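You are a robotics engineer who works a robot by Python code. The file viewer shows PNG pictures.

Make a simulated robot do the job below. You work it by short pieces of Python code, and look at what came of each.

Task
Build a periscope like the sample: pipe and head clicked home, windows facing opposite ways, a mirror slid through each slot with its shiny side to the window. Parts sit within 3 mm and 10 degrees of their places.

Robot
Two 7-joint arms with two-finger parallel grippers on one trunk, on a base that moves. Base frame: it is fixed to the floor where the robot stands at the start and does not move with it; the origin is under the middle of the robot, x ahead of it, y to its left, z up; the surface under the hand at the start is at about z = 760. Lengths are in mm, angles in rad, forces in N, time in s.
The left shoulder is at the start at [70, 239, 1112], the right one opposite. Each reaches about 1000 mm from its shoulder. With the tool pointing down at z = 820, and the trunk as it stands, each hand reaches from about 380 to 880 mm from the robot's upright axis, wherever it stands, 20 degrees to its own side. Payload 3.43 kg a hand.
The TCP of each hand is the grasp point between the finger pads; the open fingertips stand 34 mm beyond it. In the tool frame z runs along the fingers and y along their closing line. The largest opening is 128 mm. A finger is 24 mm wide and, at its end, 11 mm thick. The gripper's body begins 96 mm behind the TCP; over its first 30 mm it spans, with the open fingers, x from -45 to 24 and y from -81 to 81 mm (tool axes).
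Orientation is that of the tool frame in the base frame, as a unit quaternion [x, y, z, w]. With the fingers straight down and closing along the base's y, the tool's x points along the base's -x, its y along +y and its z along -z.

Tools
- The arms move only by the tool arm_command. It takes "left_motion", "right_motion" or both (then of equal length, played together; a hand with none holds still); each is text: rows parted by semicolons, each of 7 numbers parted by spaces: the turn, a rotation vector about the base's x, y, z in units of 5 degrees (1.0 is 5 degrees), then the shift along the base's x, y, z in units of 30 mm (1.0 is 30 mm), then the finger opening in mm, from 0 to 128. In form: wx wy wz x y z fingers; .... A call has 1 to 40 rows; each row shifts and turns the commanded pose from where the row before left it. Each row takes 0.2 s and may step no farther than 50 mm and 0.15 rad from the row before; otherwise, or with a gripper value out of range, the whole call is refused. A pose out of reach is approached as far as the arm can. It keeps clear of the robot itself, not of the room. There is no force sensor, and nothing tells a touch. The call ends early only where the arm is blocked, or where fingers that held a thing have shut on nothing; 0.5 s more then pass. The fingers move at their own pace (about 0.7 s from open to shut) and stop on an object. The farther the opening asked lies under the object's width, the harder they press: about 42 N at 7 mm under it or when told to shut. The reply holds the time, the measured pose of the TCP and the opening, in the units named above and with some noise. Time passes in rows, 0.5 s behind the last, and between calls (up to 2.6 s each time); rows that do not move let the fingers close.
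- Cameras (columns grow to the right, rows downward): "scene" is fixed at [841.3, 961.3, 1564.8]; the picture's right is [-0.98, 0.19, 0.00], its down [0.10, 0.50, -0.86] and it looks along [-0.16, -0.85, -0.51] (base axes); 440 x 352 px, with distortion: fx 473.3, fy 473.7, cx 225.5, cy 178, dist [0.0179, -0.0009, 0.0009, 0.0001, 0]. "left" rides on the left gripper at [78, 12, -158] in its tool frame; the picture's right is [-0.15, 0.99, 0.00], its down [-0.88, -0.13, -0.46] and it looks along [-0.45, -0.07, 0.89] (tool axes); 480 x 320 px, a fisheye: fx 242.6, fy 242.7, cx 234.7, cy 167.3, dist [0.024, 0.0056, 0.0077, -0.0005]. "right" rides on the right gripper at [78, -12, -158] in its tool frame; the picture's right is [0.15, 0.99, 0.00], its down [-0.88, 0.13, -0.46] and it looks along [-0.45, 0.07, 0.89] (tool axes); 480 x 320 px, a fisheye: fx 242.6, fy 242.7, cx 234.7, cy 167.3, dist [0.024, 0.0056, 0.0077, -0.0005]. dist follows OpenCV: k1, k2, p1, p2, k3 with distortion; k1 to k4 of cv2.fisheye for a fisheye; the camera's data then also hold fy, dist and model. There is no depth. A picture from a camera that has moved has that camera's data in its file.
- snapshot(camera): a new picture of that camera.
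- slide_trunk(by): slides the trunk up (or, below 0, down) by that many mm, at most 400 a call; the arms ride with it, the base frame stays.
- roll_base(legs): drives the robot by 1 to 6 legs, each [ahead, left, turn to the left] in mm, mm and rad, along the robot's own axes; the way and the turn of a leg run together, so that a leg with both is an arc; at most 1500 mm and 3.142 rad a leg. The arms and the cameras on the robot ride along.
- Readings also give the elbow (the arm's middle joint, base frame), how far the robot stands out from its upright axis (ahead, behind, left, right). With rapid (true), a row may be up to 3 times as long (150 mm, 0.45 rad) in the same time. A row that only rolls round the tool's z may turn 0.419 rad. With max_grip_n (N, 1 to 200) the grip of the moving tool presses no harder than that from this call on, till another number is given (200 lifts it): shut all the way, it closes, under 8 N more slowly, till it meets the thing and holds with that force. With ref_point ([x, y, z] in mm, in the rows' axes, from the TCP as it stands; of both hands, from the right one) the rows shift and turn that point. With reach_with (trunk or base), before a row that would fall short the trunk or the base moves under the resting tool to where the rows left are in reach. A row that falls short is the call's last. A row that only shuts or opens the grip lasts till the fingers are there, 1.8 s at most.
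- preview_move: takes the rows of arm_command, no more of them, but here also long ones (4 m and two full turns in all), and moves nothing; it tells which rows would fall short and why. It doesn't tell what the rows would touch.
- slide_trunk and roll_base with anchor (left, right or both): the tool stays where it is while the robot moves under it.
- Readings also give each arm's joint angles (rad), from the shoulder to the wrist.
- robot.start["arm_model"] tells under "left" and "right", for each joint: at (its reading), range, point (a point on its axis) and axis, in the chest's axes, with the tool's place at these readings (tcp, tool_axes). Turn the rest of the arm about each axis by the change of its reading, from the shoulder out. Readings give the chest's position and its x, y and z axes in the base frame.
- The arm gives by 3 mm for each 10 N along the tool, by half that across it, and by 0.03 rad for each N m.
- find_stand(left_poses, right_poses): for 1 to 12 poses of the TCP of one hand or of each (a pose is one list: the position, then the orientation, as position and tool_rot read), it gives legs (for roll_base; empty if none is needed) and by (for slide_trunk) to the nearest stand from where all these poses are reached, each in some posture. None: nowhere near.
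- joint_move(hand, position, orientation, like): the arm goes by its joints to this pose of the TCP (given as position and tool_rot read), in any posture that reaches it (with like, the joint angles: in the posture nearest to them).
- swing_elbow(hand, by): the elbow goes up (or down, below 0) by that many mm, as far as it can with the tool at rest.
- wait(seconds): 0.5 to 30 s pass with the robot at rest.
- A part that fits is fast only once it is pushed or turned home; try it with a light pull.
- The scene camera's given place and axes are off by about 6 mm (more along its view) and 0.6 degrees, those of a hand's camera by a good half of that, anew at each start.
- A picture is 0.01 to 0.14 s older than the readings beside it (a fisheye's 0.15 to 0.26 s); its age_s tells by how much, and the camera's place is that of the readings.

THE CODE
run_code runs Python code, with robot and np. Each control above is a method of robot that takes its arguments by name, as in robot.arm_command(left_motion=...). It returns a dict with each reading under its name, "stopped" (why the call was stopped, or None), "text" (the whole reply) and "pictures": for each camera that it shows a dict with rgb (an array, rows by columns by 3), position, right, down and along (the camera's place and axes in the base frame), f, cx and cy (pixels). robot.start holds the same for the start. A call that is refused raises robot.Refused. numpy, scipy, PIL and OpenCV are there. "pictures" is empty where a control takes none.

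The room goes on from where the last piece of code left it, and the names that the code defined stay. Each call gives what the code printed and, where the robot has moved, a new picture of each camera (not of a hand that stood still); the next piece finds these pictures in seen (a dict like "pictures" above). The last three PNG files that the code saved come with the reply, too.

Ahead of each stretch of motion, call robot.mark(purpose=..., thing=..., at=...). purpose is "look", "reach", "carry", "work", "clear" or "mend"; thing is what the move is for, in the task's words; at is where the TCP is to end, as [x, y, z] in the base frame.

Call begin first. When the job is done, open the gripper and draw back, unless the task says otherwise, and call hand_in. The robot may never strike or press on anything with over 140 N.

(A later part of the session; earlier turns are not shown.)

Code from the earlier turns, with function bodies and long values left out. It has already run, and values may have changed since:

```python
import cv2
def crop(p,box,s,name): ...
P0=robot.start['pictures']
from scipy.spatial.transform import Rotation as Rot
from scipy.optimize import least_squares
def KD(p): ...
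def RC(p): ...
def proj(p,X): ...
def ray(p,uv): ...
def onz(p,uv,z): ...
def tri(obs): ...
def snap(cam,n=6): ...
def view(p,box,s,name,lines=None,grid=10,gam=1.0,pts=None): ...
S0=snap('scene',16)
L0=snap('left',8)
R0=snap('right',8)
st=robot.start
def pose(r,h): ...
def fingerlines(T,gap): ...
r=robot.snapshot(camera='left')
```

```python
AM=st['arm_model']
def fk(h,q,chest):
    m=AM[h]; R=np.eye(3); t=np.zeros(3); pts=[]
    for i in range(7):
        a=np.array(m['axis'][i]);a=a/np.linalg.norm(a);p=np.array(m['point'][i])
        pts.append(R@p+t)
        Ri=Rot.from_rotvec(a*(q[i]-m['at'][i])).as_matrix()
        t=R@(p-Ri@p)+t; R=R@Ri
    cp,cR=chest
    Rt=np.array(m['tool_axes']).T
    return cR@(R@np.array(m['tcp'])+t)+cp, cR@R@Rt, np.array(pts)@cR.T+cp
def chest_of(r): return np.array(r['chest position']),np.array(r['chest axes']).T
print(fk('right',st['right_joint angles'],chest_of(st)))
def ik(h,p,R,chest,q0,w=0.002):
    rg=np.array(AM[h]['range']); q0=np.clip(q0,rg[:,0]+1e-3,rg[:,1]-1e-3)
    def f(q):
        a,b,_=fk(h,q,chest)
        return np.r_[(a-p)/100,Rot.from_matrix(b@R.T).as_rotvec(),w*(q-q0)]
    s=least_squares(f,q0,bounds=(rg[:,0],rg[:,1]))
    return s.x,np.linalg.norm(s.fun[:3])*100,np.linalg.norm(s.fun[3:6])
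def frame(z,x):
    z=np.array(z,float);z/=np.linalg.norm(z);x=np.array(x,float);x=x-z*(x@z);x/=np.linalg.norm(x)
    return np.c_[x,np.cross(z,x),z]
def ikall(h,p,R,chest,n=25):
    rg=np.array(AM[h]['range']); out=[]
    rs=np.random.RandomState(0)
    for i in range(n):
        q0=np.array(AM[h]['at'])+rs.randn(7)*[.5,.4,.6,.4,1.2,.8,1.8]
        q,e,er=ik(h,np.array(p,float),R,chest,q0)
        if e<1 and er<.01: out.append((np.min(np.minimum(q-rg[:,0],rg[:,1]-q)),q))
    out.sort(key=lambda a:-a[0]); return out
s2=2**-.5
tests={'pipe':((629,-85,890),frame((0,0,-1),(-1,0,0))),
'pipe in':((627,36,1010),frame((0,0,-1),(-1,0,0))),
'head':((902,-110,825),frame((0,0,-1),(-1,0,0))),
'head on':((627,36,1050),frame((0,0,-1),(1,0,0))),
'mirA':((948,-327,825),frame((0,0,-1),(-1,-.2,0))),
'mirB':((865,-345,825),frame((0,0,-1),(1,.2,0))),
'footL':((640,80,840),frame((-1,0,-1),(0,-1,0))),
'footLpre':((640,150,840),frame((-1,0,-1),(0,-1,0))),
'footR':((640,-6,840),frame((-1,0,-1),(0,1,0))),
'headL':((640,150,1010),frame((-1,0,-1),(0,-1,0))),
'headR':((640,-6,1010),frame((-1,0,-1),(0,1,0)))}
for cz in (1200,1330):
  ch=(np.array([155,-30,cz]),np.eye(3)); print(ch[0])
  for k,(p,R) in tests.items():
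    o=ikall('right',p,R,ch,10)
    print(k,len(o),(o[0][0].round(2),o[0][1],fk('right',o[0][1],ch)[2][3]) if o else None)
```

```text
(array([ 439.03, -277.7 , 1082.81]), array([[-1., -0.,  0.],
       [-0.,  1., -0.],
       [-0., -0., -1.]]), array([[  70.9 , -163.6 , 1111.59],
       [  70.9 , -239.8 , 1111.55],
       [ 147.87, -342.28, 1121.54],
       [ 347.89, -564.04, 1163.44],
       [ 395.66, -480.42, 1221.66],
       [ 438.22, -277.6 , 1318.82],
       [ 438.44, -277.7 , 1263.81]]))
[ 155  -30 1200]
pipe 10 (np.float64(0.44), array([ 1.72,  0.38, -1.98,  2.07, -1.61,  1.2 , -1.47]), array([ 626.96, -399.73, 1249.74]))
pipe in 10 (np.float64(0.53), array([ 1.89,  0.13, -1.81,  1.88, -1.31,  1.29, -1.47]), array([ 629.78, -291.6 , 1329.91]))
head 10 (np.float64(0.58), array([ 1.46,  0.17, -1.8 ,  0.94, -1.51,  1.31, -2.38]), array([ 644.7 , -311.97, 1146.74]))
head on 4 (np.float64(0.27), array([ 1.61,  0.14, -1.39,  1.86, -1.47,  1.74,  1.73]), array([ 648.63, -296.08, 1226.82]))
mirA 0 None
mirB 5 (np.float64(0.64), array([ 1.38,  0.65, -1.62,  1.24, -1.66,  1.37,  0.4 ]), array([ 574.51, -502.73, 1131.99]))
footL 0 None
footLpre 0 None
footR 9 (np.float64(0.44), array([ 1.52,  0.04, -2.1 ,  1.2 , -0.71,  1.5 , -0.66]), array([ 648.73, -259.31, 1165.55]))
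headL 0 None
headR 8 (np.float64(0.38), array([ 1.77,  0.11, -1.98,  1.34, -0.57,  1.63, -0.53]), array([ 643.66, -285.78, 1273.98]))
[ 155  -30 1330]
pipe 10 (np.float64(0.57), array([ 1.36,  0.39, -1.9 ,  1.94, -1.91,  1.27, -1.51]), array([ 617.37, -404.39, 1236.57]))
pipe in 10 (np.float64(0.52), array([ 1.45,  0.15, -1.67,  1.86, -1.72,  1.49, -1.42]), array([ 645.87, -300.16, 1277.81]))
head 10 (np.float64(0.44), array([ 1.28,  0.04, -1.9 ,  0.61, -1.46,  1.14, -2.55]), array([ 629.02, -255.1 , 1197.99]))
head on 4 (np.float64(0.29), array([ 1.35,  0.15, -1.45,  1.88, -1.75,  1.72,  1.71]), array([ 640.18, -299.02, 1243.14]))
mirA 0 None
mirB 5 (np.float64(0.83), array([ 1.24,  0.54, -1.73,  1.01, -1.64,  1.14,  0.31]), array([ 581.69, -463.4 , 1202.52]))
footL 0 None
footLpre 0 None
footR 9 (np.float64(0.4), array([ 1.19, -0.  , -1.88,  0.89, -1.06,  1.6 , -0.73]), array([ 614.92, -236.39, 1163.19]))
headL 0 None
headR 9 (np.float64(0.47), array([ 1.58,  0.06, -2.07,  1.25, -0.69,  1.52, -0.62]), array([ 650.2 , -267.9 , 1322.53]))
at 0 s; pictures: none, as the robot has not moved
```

```python
def yawR(deg): return Rot.from_euler('z',deg,degrees=True).as_matrix()@frame((0,0,-1),(-1,0,0))
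SAMP=np.array([727,-265.]);FOOT=np.array([627,36.])
def clear_cyl(a,b,c,rad,top):
    P=a+(b-a)*np.linspace(0,1,30)[:,None]
    dr=np.maximum(np.linalg.norm(P[:,:2]-c,axis=1)-rad,0);dz=np.maximum(P[:,2]-top,0)
    return np.hypot(dr,dz).min()
def armclear(q,ch,c=SAMP):
    _,_,J=fk('right',q,ch)
    return min(clear_cyl(J[1],J[3],c,48,1026),clear_cyl(J[3],J[5],c,48,1026))
RINS=frame((-1,0,-1),(0,1,0))
tests={'pipe':((629,-85,885),yawR(35)),'pipe in':((627,36,1010),yawR(35)),
'head':((902,-110,825),yawR(0)),'head on':((627,36,1050),yawR(-180)),
'mirB':((862,-345,835),yawR(-169)),'footpre':((650,-110,850),RINS),'foot':((650,-6,850),RINS),
'mirA':((932,-237,835),yawR(11)),'headpre':((650,-110,1020),RINS),'headR':((650,-6,1020),RINS)}
for bx,by,th,cz in [(130,-100,.45,1300),(150,-130,.42,1330),(160,-150,.4,1280)]:
  ch=(np.array([bx,by,cz]),Rot.from_euler('z',th).as_matrix()); print(bx,by,th,cz)
  for k,(p,R) in tests.items():
    o=ikall('right',p,R,ch,10)
    o=sorted(o,key=lambda a:fk('right',a[1],ch)[2][3][2])
    print(' ',k,[(int(fk('right',q,ch)[2][3][2]),round(float(m),2),int(armclear(q,ch))) for m,q in o[::2]])
print(robot.preview_move(right_motion='0 0 0 3 3 -2 80'))
```

```text
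130 -100 0.45 1300
  pipe [(1063, 0.22, 80), (1104, 0.34, 94), (1158, 0.37, 116), (1162, 0.37, 118), (1242, 0.37, 147)]
  pipe in [(1113, 0.0, 87), (1186, 0.24, 160), (1212, 0.32, 186), (1239, 0.4, 213), (1338, 0.49, 285)]
  head [(1083, 0.45, 47), (1113, 0.55, 64), (1130, 0.61, 73), (1180, 0.79, 100), (1213, 0.68, 116)]
  head on [(1150, 0.0, 124), (1336, 0.48, 297)]
  mirB [(975, 0.06, 58), (1193, 0.79, 115), (1262, 0.48, 117)]
  footpre [(1024, 0.0, 0), (1120, 0.37, 31), (1138, 0.43, 39), (1174, 0.55, 53), (1224, 0.45, 74)]
  foot [(1019, 0.0, 32), (1082, 0.27, 37), (1151, 0.51, 82), (1212, 0.47, 123)]
  mirA [(1111, 0.35, 79), (1135, 0.38, 92), (1148, 0.4, 98), (1174, 0.42, 109), (1200, 0.44, 118)]
  headpre [(1123, 0.01, 116), (1248, 0.37, 182), (1265, 0.42, 187), (1300, 0.51, 196)]
  headR [(1111, 0.0, 87), (1217, 0.34, 180), (1290, 0.52, 222), (1310, 0.57, 232)]
150 -130 0.42 1330
  pipe [(1056, 0.19, 78), (1106, 0.34, 92), (1151, 0.43, 112), (1171, 0.43, 120), (1244, 0.43, 147)]
  pipe in [(1116, 0.0, 90), (1191, 0.25, 165), (1209, 0.3, 183), (1260, 0.46, 231), (1345, 0.55, 289)]
  head [(1095, 0.48, 54), (1125, 0.58, 70), (1138, 0.0, 151), (1159, 0.7, 89), (1206, 0.8, 114)]
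  head on [(1153, 0.0, 127), (1331, 0.54, 293)]
  mirB [(991, 0.11, 68), (1194, 0.78, 117), (1276, 0.47, 117)]
  footpre [(1029, 0.0, 0), (1114, 0.35, 29), (1146, 0.47, 42), (1181, 0.59, 57), (1238, 0.4, 80)]
  foot [(1030, 0.0, 38), (1076, 0.22, 35), (1148, 0.5, 80), (1225, 0.41, 132)]
  mirA [(1120, 0.39, 87), (1145, 0.44, 100), (1159, 0.46, 106), (1183, 0.48, 116), (1215, 0.5, 127)]
  headpre [(1119, 0.0, 112), (1246, 0.4, 182), (1293, 0.53, 195), (1321, 0.58, 200)]
  headR [(1115, 0.0, 90), (1212, 0.33, 177), (1293, 0.55, 224), (1332, 0.51, 242)]
160 -150 0.4 1280
  pipe [(1016, 0.07, 51), (1079, 0.27, 71), (1124, 0.39, 97), (1143, 0.39, 106), (1233, 0.39, 142)]
  pipe in [(1112, 0.0, 86), (1187, 0.24, 161), (1197, 0.28, 171), (1246, 0.43, 220), (1336, 0.58, 284)]
  head [(1052, 0.0, 124), (1072, 0.42, 41), (1105, 0.53, 61), (1130, 0.61, 77), (1180, 0.79, 104)]
  head on [(1150, 0.0, 124), (1556, 0.0, 374)]
  mirB [(954, 0.0, 76), (1157, 0.67, 117), (1242, 0.55, 117)]
  footpre [(999, 0.0, 0), (1093, 0.37, 22), (1157, 0.58, 48), (1198, 0.54, 65)]
  foot [(1001, 0.0, 15), (1054, 0.24, 16), (1133, 0.52, 69), (1211, 0.41, 122)]
  mirA [(1084, 0.43, 83), (1114, 0.52, 98), (1128, 0.54, 104), (1154, 0.57, 114), (1186, 0.59, 125)]
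  headpre [(1098, 0.02, 97), (1228, 0.4, 177), (1277, 0.52, 191), (1299, 0.57, 196)]
  headR [(1092, 0.0, 66), (1195, 0.33, 166), (1282, 0.55, 218), (1316, 0.52, 235)]
{'stopped': None, 'text': 'every row is in reach', 'every row is in reach': '', 'pictures': {}}
at 0 s; pictures: scene
```

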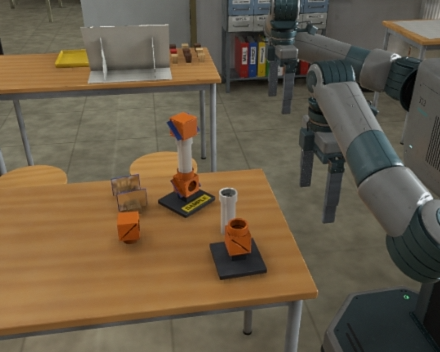

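```python
V={'R0':R0}; RD={'R0':st}; VL={'R0':L0}; VS={'R0':S0}
th=.45; Vm=np.array([[np.sin(th),-(1-np.cos(th))],[1-np.cos(th),np.sin(th)]])/th
al=np.linalg.solve(Vm,[127,-90]); print(al)
robot.mark(purpose='reach',thing='pipe',at=[650,-150,1360])
r=robot.slide_trunk(by=280); print(r['text'])
r=robot.roll_base(legs=[[float(al[0]),float(al[1]),th]]); print(r['text'])
def keep(n,r,k=6):
    V[n]=snap('right',k); RD[n]=r; VS[n]=snap('scene',k); VL[n]=snap('left',k)
keep('R1',r); last=r
```

```text
[ 104.6  -117.05]
time_s: 4.0
left_position: [491.8, 173.4, 1318.3]
left_tool_rot: [0.0, 1.0, 0.0, -0.001]
left_finger_gap: 128.0
left_joint angles: [1.562, 0.641, -1.063, 2.075, -1.319, 2.011, -1.653]
left_elbow: [431.1, 475.3, 1407.8]
right_position: [444.4, -278.2, 1360.5]
right_tool_rot: [-0.001, 1.0, 0.001, -0.002]
right_finger_gap: 128.2
right_joint angles: [1.693, 0.925, -1.068, 2.171, -1.141, 2.007, -1.778]
right_elbow: [347.5, -565.8, 1444.4]
trunk travel left (down, up): [-872.0, 68.0]
robot x, y, heading: [3.5, 0.4, 0.004]
stands out: [542.0, 299.0, 553.0, 645.0]
chest position: [5.1, -0.9, 1392.1]
chest axes: [[1.0, 0.0, -0.004], [0.0, 1.0, 0.0005], [0.004, -0.0005, 1.0]]
time_s: 6.2
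left_position: [497.6, 281.9, 1317.9]
left_tool_rot: [-0.222, 0.975, 0.0, -0.001]
left_finger_gap: 128.0
left_joint angles: [1.562, 0.641, -1.061, 2.073, -1.319, 2.012, -1.655]
left_elbow: [307.1, 521.1, 1405.5]
right_position: [647.4, -148.5, 1359.3]
right_tool_rot: [-0.221, 0.975, 0.0, -0.002]
right_finger_gap: 128.2
right_joint angles: [1.695, 0.923, -1.068, 2.171, -1.14, 2.007, -1.778]
right_elbow: [683.5, -448.4, 1442.1]
trunk travel left (down, up): [-873.0, 67.0]
robot x, y, heading: [123.1, -87.0, 0.448]
stands out: [543.0, 299.0, 553.0, 645.0]
chest position: [133.7, -87.2, 1393.1]
chest axes: [[0.9018, 0.4321, -0.0048], [-0.4321, 0.9018, 0.0008], [0.0047, 0.0014, 1.0]]
at 6 s; pictures: scene, right, left
```

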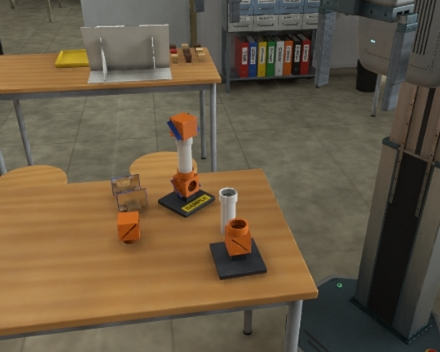

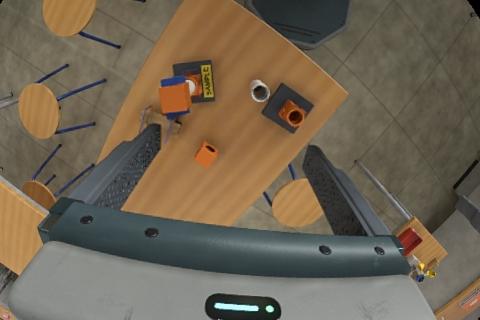

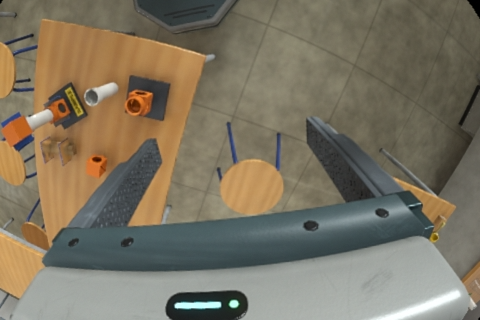

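```python
view(V['R1'],(130,50,230,170),10,'a.png',gam=.8)
view(V['R1'],(240,70,320,140),13,'b.png',gam=.8)
view(VL['R1'],(0,70,175,185),8,'c.png',gam=.8)
```

```text
at 6 s; pictures: a.png, b.png, c.png
```

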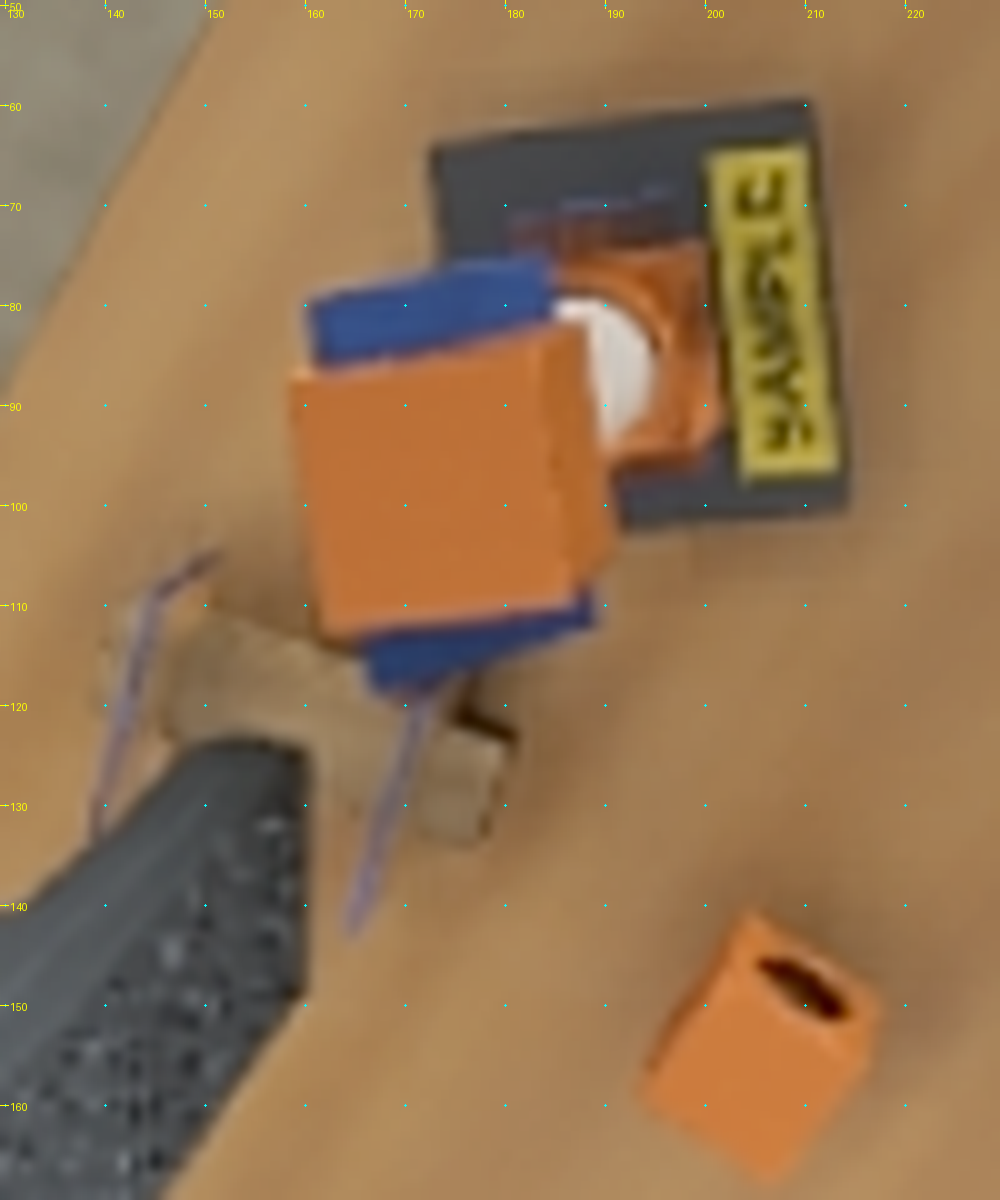

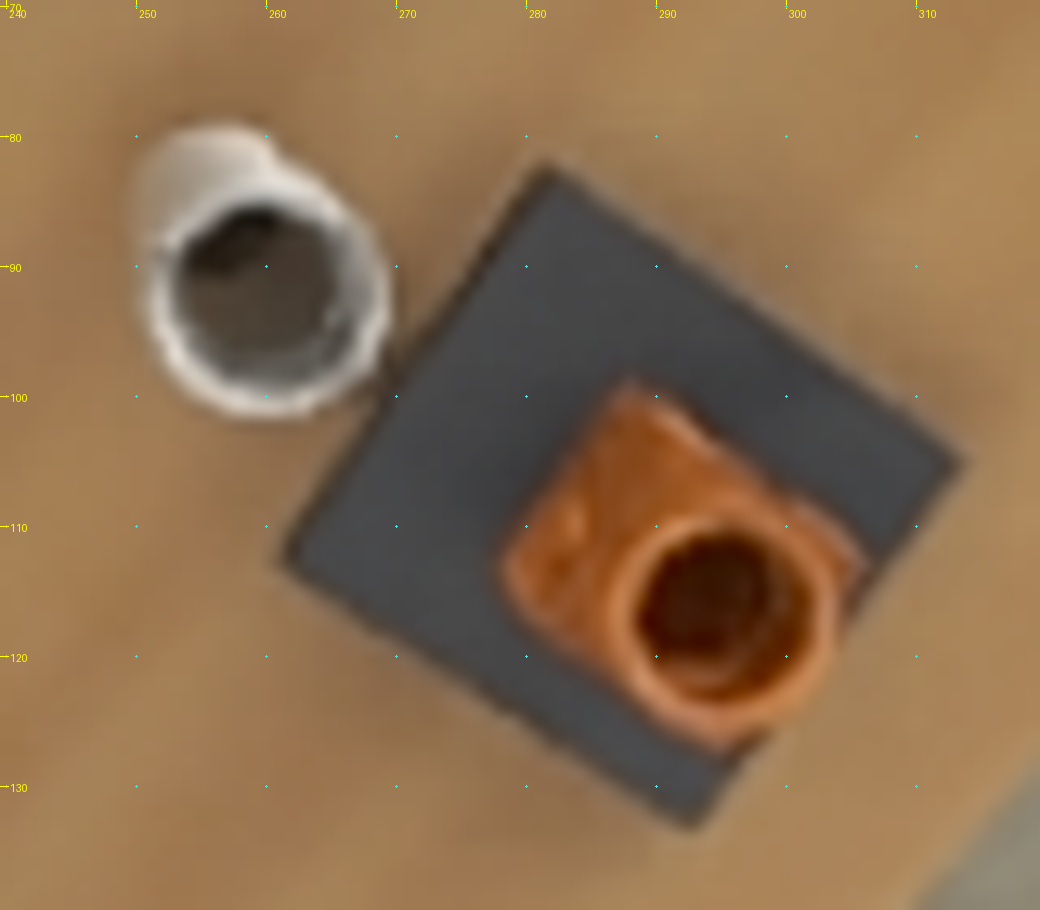

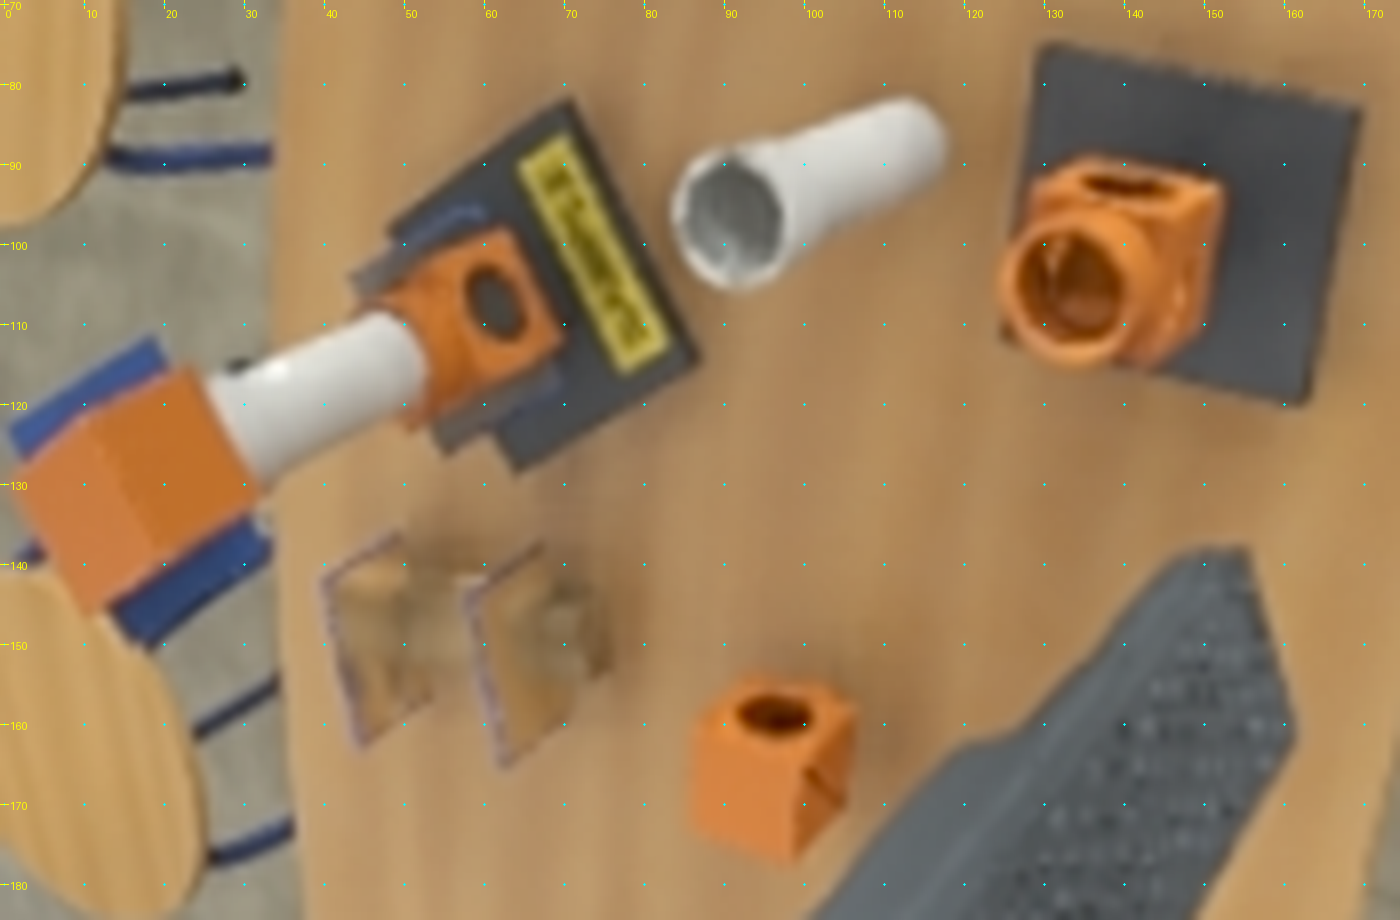

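```python
PR={}  # name -> [value, prior mean, sigma]
def par(n,v,s): PR[n]=[float(v),float(v),float(s)]
def par6(n,sp,sr):
    for i in range(3): par(f'{n}{i}',0,sp); par(f'{n}{i+3}',0,sr)
par6('cS',8,.012);par6('cL',4,.007);par6('cR',3,.006)
for n,v,s in [('tz',760,3),('fx',627,30),('fy',36,30),('fa',0,.3),('plx',120,10),('ply',130,10),('plz',770,8),('a',56,5),('ay',56,5),('ah',56,5),('fz',826,15),('sz',872,15),('sri',19.5,3),('sro',24,3),
 ('sx',727,30),('sy',-255,30),('sa',-.9,.3),('shz',1024,30),('px',629,30),('py',-85,30),('pz',885,20),('pro',23,3),('pri',19,3),('pr',19,3),
 ('hx',902,30),('hy',-110,30),('ha',0,.3),('hz',832,15),('ml',84,10),('mw',56,10),('mz',825,20),('m1x',889,30),('m1y',-245,30),('m1a',.2,.2),('m2x',906,30),('m2y',-335,30),('m2a',.2,.2),
 ('t1x',459,30),('t1y',181,30),('t2x',441,30),('t2y',-408,30)]: par(n,v,s)
def vals(): return {k:v[0] for k,v in PR.items()}
VIEW={}
def addview(n,p,cam,sp=.3,sr=.001):
    VIEW[n]=(p,cam)
    if cam!='cS': par6('v'+n+'_',sp,sr)
def corr(p,d):
    R=RC(p); q=dict(p); q['position']=p['position']+R@d[:3]; R2=R@cv2.Rodrigues(np.array(d[3:],float))[0]
    q['right'],q['down'],q['along']=R2.T; return q
def camd(g,cam): return np.array([g[f'{cam}{i}'] for i in range(6)])
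def cam(n,g=None):
    g=g or vals(); p,c=VIEW[n]; d=camd(g,c)
    if 'v'+n+'_0' in g: d=d+camd(g,'v'+n+'_')
    return corr(p,d)
def loc(x,y,a,u,v,z): return np.array([x+np.cos(a)*u-np.sin(a)*v,y+np.sin(a)*u+np.cos(a)*v,z])
plate=lambda i,j,o='f':(lambda g:loc(g[o+'x'],g[o+'y'],g[o+'a'],i*g['plx']/2,j*g['ply']/2,g['plz']))
fcube=lambda i,j,k,o='f':(lambda g:loc(g[o+'x'],g[o+'y'],g[o+'a'],i*g['a']/2,j*g['ay']/2,g['fz']+k*g['ah']/2))
shead=lambda i,j,k:(lambda g:loc(g['sx'],g['sy'],g['sa'],i*g['a']/2,j*g['ay']/2,g['shz']+(k-1)*g['ah']/2))
hcube=lambda i,j,k:(lambda g:loc(g['hx'],g['hy'],g['ha'],i*g['a']/2,j*g['ay']/2,g['hz']+(k-1)*g['ah']/2))
mir=lambda m,i,k:(lambda g:loc(g[m+'x'],g[m+'y'],g[m+'a'],i*g['ml']/2,0,g['mz']+(k-1)*g['mw']/2))
pt=lambda *ks:(lambda g:np.array([g[k] for k in ks]))
addview('S',S0,'cS');addview('L0',L0,'cL',1.5,.002);addview('R0',R0,'cR',1.5,.002);addview('R1',V['R1'],'cR');addview('L1',VL['R1'],'cL')
# cameras in tool frame (nominal)
def toolcam(p,T):
    q=dict(p);q['position']=T[1].T@(p['position']-T[0]);q['right'],q['down'],q['along']=(T[1].T@RC(p)).T;return q
for n in('R0','R1'):
    for h,W in(('right',V),('left',VL)):
        q=toolcam(W[n],pose(RD[n],h));print(n,h,q['position'],RC(q).T.round(4).tolist())
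VIEW['TR']=(toolcam(V['R1'],pose(RD['R1'],'right')),'cR');VIEW['TL']=(toolcam(VL['R1'],pose(RD['R1'],'left')),'cL')
cst=lambda *x:(lambda g:np.array(x,float))
OBS={}
OBS['S']=[(plate(-1,1),(266,268)),(plate(1,1),(219.5,276)),(plate(1,-1),(209,243.3)),(plate(-1,-1),(252,237.2)),(pt('fx','fy','sz'),(237.6,223.6)),(fcube(-1,1,-1),(250.4,252.2)),(fcube(1,1,-1),(229,255.6)),(fcube(-1,1,1),(250.5,234.7)),(fcube(1,-1,1),(224.5,225)),(pt('px','py','pz'),(227.8,192)),
 (plate(1,1,'s'),(157.5,200)),(plate(-1,1,'s'),(185.3,214.5)),(plate(-1,-1,'s'),(214.5,196.3)),(shead(1,1,1),(168.6,117.7)),(shead(1,-1,1),(182.5,111.3)),(shead(-1,-1,1),(196.6,116.7)),(shead(-1,1,1),(182.4,123.2)),(shead(-1,1,-1),(183,140.3)),(fcube(-1,1,-1,'s'),(185.3,197)),
 (hcube(1,-1,1),(117.5,212)),(hcube(-1,-1,1),(137.7,210.5)),(hcube(-1,1,1),(137.3,222.3)),(hcube(1,1,1),(116.5,224.3)),(hcube(1,1,-1),(119,240.8)),
 (mir('m2',1,1),(110.3,178.5)),(mir('m2',-1,1),(138.3,173.7)),(mir('m1',1,1),(115.8,194)),(mir('m1',-1,1),(145.6,188.3)),(mir('m2',1,-1),(112.8,195.5)),(pt('t1x','t1y','tz'),(317.5,290)),(pt('t2x','t2y','tz'),(261.5,168.5))]
OBS['L0']=[(plate(-1,1),(203,137.3)),(plate(1,1),(215.5,190)),(pt('fx','fy','sz'),(167.2,199)),(fcube(-1,1,-1),(186,162.3)),(fcube(1,1,-1),(193.2,186)),(fcube(-1,1,1),(180.5,177.5)),(fcube(1,1,1),(189,203)),(fcube(-1,-1,1),(151,182)),(pt('t1x','t1y','tz'),(237,74.5)),(pt('t2x','t2y','tz'),(5.5,125.5))]
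OBS['R0']=[(plate(-1,1),(380.5,174.3)),(fcube(-1,1,-1),(369,189.5)),(fcube(-1,1,1),(379.5,203)),(pt('px','py','pz'),(320,219)),(plate(-1,-1,'s'),(239,182)),(plate(1,-1,'s'),(195.5,203.5)),(plate(-1,1,'s'),(264,220.7)),(pt('t1x','t1y','tz'),(414,138)),(pt('t2x','t2y','tz'),(170,86))]
OBS['R1']=[(plate(-1,1),(314,105)),(plate(-1,-1),(281.8,82)),(plate(1,-1),(261.5,112.8)),(plate(1,1),(292.8,133.8)),(pt('fx','fy','sz'),(295.3,117)),(pt('px','py','pz'),(260.3,92.4)),(plate(-1,-1,'s'),(210.7,59.3)),(plate(1,-1,'s'),(172.3,64)),(plate(-1,1,'s'),(214.4,100.7)),
 (shead(1,-1,1),(158.4,86.4)),(shead(1,1,1),(162,113)),(shead(-1,1,1),(186.7,109.7)),(shead(-1,-1,1),(183,82.7)),(hcube(1,-1,1),(193.2,159)),(hcube(1,1,1),(206.7,168.2)),(mir('m1',1,1),(164.5,143.2)),(mir('m2',-1,1),(144.8,109.5)),(mir('m2',-1,-1),(151.5,104.7))]
OBS['L1']=[(plate(-1,1),(169.5,83.2)),(plate(-1,-1),(129.3,74.5)),(plate(1,1),(162.8,120.4)),(plate(1,-1),(124.3,112.3)),(pt('fx','fy','sz'),(133.2,105.5)),(pt('px','py','pz'),(91,96.8)),(plate(-1,-1,'s'),(70.3,81.8)),(plate(-1,1,'s'),(86.5,114.7)),(plate(1,1,'s'),(64,128.6)),(plate(1,-1,'s'),(47.8,98.5)),(shead(1,1,1),(10.8,146.8)),
 (mir('m2',-1,1),(39.6,142.2)),(mir('m2',1,1),(44.5,163)),(mir('m1',-1,1),(57.8,143.5)),(mir('m1',1,1),(62.3,166)),(mir('m2',-1,-1),(49.5,136)),(mir('m1',-1,-1),(67.6,137.3)),(hcube(1,1,1),(98.6,177.6)),(hcube(1,-1,1),(85.5,173.3))]
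OBS['TR']=[(cst(12,-64,34),(160.5,123.3)),(cst(-12,-64,34),(160.3,149)),(cst(12,64,34),(307.8,144.4)),(cst(-12,64,34),(301.5,167.5))]
OBS['TL']=[(cst(12,-64,34),(155.3,137.8)),(cst(-12,-64,34),(161.7,161.3)),(cst(12,64,34),(305.7,117)),(cst(-12,64,34),(306.3,142.5))]
EDG={}  # key -> (view, fn(g)->Nx3, uv Nx2, normals Nx2, sigma)
PSIG={}
def resid_view(n,g):
    c=cam(n,g); out=[]
    if OBS.get(n): out.append(((proj(c,[f(g) for f,_ in OBS[n]])-np.array([u for _,u in OBS[n]]))/PSIG.get(n,.6)).ravel())
    for k,(v,f,uv,nr,sg) in EDG.items():
        if v==n: out.append(((proj(c,f(g))-uv)*nr).sum(1)/sg)
    return np.concatenate(out) if out else np.zeros(0)
class Spy(dict):
    def __init__(s,d): super().__init__(d); s.used=set()
    def __getitem__(s,k): s.used.add(k); return super().__getitem__(k)
SD={}
def solve(it=6,quiet=False):
    global COV,KEYS
    ks=list(PR); ix={k:i for i,k in enumerate(ks)}; sg=np.array([PR[k][2] for k in ks]); mu=np.array([PR[k][1] for k in ks])
    for _ in range(it):
        g=vals(); x=np.array([g[k] for k in ks]); H=np.eye(len(ks)); b=-(x-mu)/sg; rm={}
        for n in VIEW:
            sp=Spy(g); r0=resid_view(n,sp)
            if not len(r0): continue
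            us=list(sp.used); J=[]
            for k in us:
                g2=dict(g); g2[k]+=PR[k][2]*1e-3; J.append((resid_view(n,g2)-r0)/1e-3)
            J=np.array(J).T; w=1/(1+(r0/2)**2); ii=[ix[k] for k in us]
            H[np.ix_(ii,ii)]+=J.T@(J*w[:,None]); b[ii]-=J.T@(w*r0); rm[n]=round(float(np.sqrt((r0**2).mean())),2)
        x=x+np.linalg.solve(H,b)*sg
        for k,v in zip(ks,x): PR[k][0]=float(v)
    COV=np.linalg.inv(H)*np.outer(sg,sg);KEYS=ks
    for k,v in zip(ks,np.sqrt(np.diag(COV))): SD[k]=v
    if not quiet: print(rm)
def show(ks=None):
    ks=ks.split() if ks else [k for k in PR if k[0]!='v']
    print('; '.join((f'{k} {PR[k][0]:.1f}±{SD[k]:.1f}' if PR[k][2]>.6 else f'{k} {PR[k][0]:.4f}±{SD[k]:.4f}') for k in ks))
solve();show()
```

```text
R0 right [  77.54  -10.75 -159.05] [[0.1457, 0.9893, -0.001], [-0.8807, 0.1292, -0.4556], [-0.4507, 0.0673, 0.8902]]
R0 left [  78.3    11.88 -159.62] [[-0.1483, 0.9889, -0.0027], [-0.8801, -0.1332, -0.4558], [-0.4511, -0.0652, 0.8901]]
R1 right [  75.19  -12.1  -158.42] [[0.1475, 0.9891, 0.0008], [-0.8795, 0.1315, -0.4573], [-0.4524, 0.0668, 0.8893]]
R1 left [  76.57   10.85 -161.05] [[-0.1465, 0.9892, 0.001], [-0.8815, -0.1301, -0.454], [-0.4489, -0.0674, 0.891]]
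{'S': 0.4, 'L0': 0.43, 'R0': 0.58, 'R1': 0.5, 'L1': 0.57, 'TR': 0.63, 'TL': 0.9}
cS0 0.3±4.3; cS3 -0.0042±0.0033; cS1 3.9±4.3; cS4 0.0019±0.0034; cS2 0.1±3.7; cS5 -0.0033±0.0028; cL0 3.9±0.6; cL3 -0.0075±0.0030; cL1 2.3±0.7; cL4 0.0010±0.0023; cL2 6.3±0.9; cL5 -0.0047±0.0023; cR0 2.4±0.7; cR3 0.0022±0.0026; cR1 -1.4±0.6; cR4 -0.0026±0.0027; cR2 -0.6±0.8; cR5 0.0039±0.0024; tz 755.5±2.0; fx 630.0±1.2; fy 44.5±1.1; fa 0.0351±0.0058; plx 118.6±0.8; ply 128.3±0.8; plz 770.3±2.0; a 53.0±0.6; ay 55.1±0.7; ah 54.3±1.0; fz 824.9±1.8; sz 871.4±1.9; sri 19.5±3.0; sro 24.0±3.0; sx 724.6±1.3; sy -246.6±1.2; sa -0.9051±0.0066; shz 1037.1±1.7; px 630.7±1.4; py -79.8±1.3; pz 885.6±2.0; pro 23.0±3.0; pri 19.0±3.0; pr 19.0±3.0; hx 897.8±1.7; hy -94.5±1.9; ha -0.0427±0.0205; hz 828.3±2.3; ml 85.4±1.2; mw 60.1±1.8; mz 823.3±2.5; m1x 886.1±1.9; m1y -233.7±2.1; m1a 0.1931±0.0279; m2x 903.7±1.9; m2y -322.4±2.4; m2a 0.1807±0.0298; t1x 463.5±1.5; t1y 185.9±1.4; t2x 445.1±1.7; t2y -407.0±2.1
at 6 s; pictures: none, as the robot has not moved
```

```python
for n in('R0','R1'):
    a,b=V[n],VL[n]; print(RC(a).T@(b['position']-a['position']),Rot.from_matrix(RC(a).T@RC(b)).as_rotvec()*1000)
print([robot.snapshot(camera='right')['pictures']['right']['position'] for _ in range(4)])
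from scipy.spatial.transform import Slerp
from scipy.ndimage import gaussian_filter1d
MP=np.array([78,-12,-158.]); 
MR=np.mean([RC(toolcam(V[n],pose(RD[n],'right'))) for n in('R0','R1')],0);U_,_,V_=np.linalg.svd(MR);MR=U_@V_
def tcp_of(p):
    R=RC(p)@MR.T; return p['position']-R@MP,R
print(tcp_of(V['R0']),tcp_of(V['R1']))
CMD=[*tcp_of(V['R1']),128.]
def plan(wps,v=40,w=.12,start=None,blend=1.0):
    """wps: (pos,R,gap); one flowing path, eased at both ends, corners rounded"""
    s0=start or CMD
    ps=[np.array(s0[0],float)];Rs=[s0[1]];gs=[s0[2]]
    for p,R,g_ in wps:
        ps.append(ps[-1] if p is None else np.array(p,float));Rs.append(Rs[-1] if R is None else R);gs.append(gs[-1] if g_ is None else g_)
    d=[max(np.linalg.norm(ps[i+1]-ps[i])/v,Rot.from_matrix(Rs[i+1]@Rs[i].T).magnitude()/w,1e-3) for i in range(len(wps))]
    T=np.r_[0,np.cumsum(d)]; n=int(np.ceil(T[-1]+(1.5 if T[-1]>2.5 else 0)))
    sp=np.ones(n)
    if n>=5: sp[[0,-1]]=.45; sp[[1,-2]]=.8
    t=np.minimum(np.cumsum(sp)/sp.sum()*T[-1],T[-1])
    f=lambda tt:np.array([np.interp(tt,T,np.array(ps)[:,k]) for k in range(3)]).T
    P=[]
    for ti in t:
        h=min(blend,ti,T[-1]-ti); P.append(f(ti+np.linspace(-h,h,11)).mean(0))
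    RR=Slerp(T,Rot.from_matrix(np.array(Rs)))(t).as_matrix(); G=np.interp(t,T,gs)
    return list(zip(P,RR,G))
def rows_of(path,start=None):
    p,R=(start or CMD)[:2]; out=[]
    for q,Q,g_ in path:
        out.append(' '.join(f'{x:.4f}' for x in np.r_[Rot.from_matrix(Q@R.T).as_rotvec(degrees=True)/5,(q-p)/30])+f' {g_:.1f}'); p,R=q,Q
    return '; '.join(out)
def run(path,**kw):
    global last
    r=robot.arm_command(right_motion=rows_of(path),**kw); last=r
    CMD[:]=[path[-1][0].copy(),path[-1][1].copy(),float(path[-1][2])]
    p,R=pose(r,'right'); c=r['pictures'].get('right')
    print('t',r['time_s'],'stopped',r['stopped'],'| cmd',CMD[0],'read-cmd',p-CMD[0],'mrad',Rot.from_matrix(R@CMD[1].T).as_rotvec()*1000,'gap',r['right_finger_gap'])
    if c: p,R=tcp_of(c); print('   cam-cmd',p-CMD[0],Rot.from_matrix(R@CMD[1].T).as_rotvec()*1000)
    print('   q',r['right_joint angles'],'elbow',r['right_elbow'],'chest',r['chest position'])
    if r['stopped']: print(r['text'])
    return r
def go(wps,v=40,w=.12,blend=1.0,**kw): return run(plan(wps,v,w,blend=blend),**kw)
g=vals()
RP=yawR(40)
robot.mark(purpose='reach',thing='pipe',at=[g['px'],g['py'],960])
r=go([((g['px'],g['py'],1100),RP,100),((g['px'],g['py'],960),RP,80)])
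keep('R2',r)
```

```text
[463.17  85.26  90.12] [  -2.72 -135.67  264.19]
[463.38  87.67  88.68] [   2.04 -134.23  260.66]
[array([ 585.4, -191.7, 1518. ]), array([ 585.4, -191.7, 1518. ]), array([ 585.4, -191.7, 1518. ]), array([ 585.4, -191.7, 1518. ])]
(array([ 443.4 , -277.  , 1081.27]), array([[-1., -0., -0.],
       [-0.,  1.,  0.],
       [ 0.,  0., -1.]])) (array([ 650.14, -147.35, 1359.78]), array([[-0.9 , -0.43, -0.  ],
       [-0.43,  0.9 , -0.  ],
       [ 0.  ,  0.  , -1.  ]]))
t 9.9 stopped None | cmd [630.74 -79.83 960.  ] read-cmd [-6.24 -1.17  2.1 ] mrad [ 1.88  0.68 -2.13] gap 79.9
   q [1.182, 0.812, -1.679, 2.159, -2.019, 1.401, -1.993] elbow [682.8, -410.1, 1268.5] chest [132.0, -88.1, 1392.3]
at 10 s; pictures: scene, right
```

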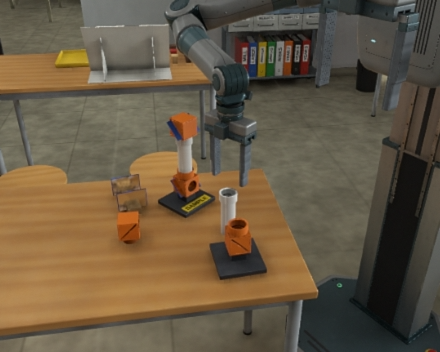

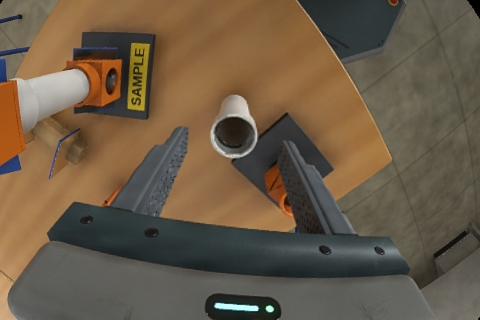

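```python
print(last['text']); print(last['pictures'].keys())
for n in('R0','R1','R2'):
    r=RD[n];a=pose(r,'right');b=tcp_of(V[n]);c=fk('right',r['right_joint angles'],chest_of(r))
    print(n,a[0],b[0]-a[0],c[0]-a[0],Rot.from_matrix(b[1]@a[1].T).as_rotvec()*1e3,Rot.from_matrix(c[1]@a[1].T).as_rotvec()*1e3)
print(seen['right']['position'],V['R2']['position'],robot.snapshot(camera='right')['pictures']['right']['position'])
print(VL['R1']['position'],VL['R2']['position'],robot.snapshot(camera='left')['pictures']['left']['position'])
addview('R2',V['R2'],'cR',1,.002)
def circ(c,r,a0=0,a1=360,n=40):
    a=np.radians(np.linspace(a0,a1,n)); return np.array(c)+r*np.c_[np.cos(a),np.sin(a),0*a]
def seg(a,b,n=8,m=0): return np.array(a)+(np.array(b)-np.array(a))*np.linspace(m,1-m,n)[:,None]
def boxl(f,g):
    L=[]
    for i in(-1,1):
        for j in(-1,1): L+=[seg(f(i,j,-1)(g),f(i,j,1)(g)),seg(f(i,-1,j)(g),f(i,1,j)(g)),seg(f(-1,i,j)(g),f(1,i,j)(g))]
    return L
Q4=[(-1,-1),(-1,1),(1,1),(1,-1),(-1,-1)]
def wire(g):
    L=boxl(fcube,g)+boxl(hcube,g)+boxl(shead,g)+boxl(lambda i,j,k:fcube(i,j,k,'s'),g)
    for a,b in zip(Q4,Q4[1:]):
        for o in'fs': L.append(seg(plate(*a,o)(g),plate(*b,o)(g)))
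        for m in('m1','m2'): L.append(seg(mir(m,*a)(g),mir(m,*b)(g)))
    L+=[circ((g['fx'],g['fy'],g['sz']),g[k]) for k in('sri','sro')]+[circ((g['px'],g['py'],g['pz']),g[k]) for k in('pri','pro')]+[circ((g['px'],g['py'],g['tz']),g['pr'])]
    return L
view(cam('R2'),(195,85,345,225),8,'a.png',gam=.8)
view(cam('R2'),(0,20,170,190),7,'b.png',gam=.8)
view(cam('R2'),(0,20,350,230),4,'c.png',lines=wire(vals()),grid=0)
```

```text
time_s: 9.9
left_position: [495.5, 281.3, 1319.4]
left_tool_rot: [-0.222, 0.975, 0.0, 0.0]
left_finger_gap: 128.0
left_joint angles: [1.562, 0.641, -1.061, 2.075, -1.319, 2.011, -1.653]
left_elbow: [311.6, 522.5, 1404.9]
right_position: [624.5, -81.0, 962.1]
right_tool_rot: [-0.341, 0.94, 0.001, 0.0]
right_finger_gap: 79.9
right_joint angles: [1.182, 0.812, -1.679, 2.159, -2.019, 1.401, -1.993]
right_elbow: [682.8, -410.1, 1268.5]
right joints allow a turn about the tool's z of: [5.411, -1.047]
trunk travel left (down, up): [-873.0, 67.0]
robot x, y, heading: [123.1, -87.1, 0.448]
stands out: [542.0, 299.0, 554.0, 601.0]
chest position: [132.0, -88.1, 1392.3]
chest axes: [[0.9019, 0.432, -0.0039], [-0.432, 0.9019, 0.0002], [0.0036, 0.0015, 1.0]]
dict_keys([])
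R0 [ 443.1 -278.3 1080.3] [0.3  1.3  0.97] [-4.07  0.6   2.51] [ 0.74  1.05 -0.94] [-0.48 -5.33 -1.2 ]
R1 [ 647.4 -148.5 1359.3] [2.74 1.15 0.48] [-3.3  -0.53  3.23] [-0.22 -1.27  0.94] [ 2.83 -5.14  1.59]
R2 [624.5 -81.  962.1] [ 1.53  1.49 -1.44] [-1.53 -1.68  0.97] [-0.82  1.28  2.04] [ 1.86 -3.31  2.15]
[ 574.3 -139.  1118.7] [ 574.3 -139.  1118.7] [ 574.3 -139.  1118.7]
[ 424.2  258.6 1479.1] [ 420.8  257.6 1477.6] [ 420.8  257.6 1477.6]
at 10 s; pictures: a.png, b.png, c.png
```

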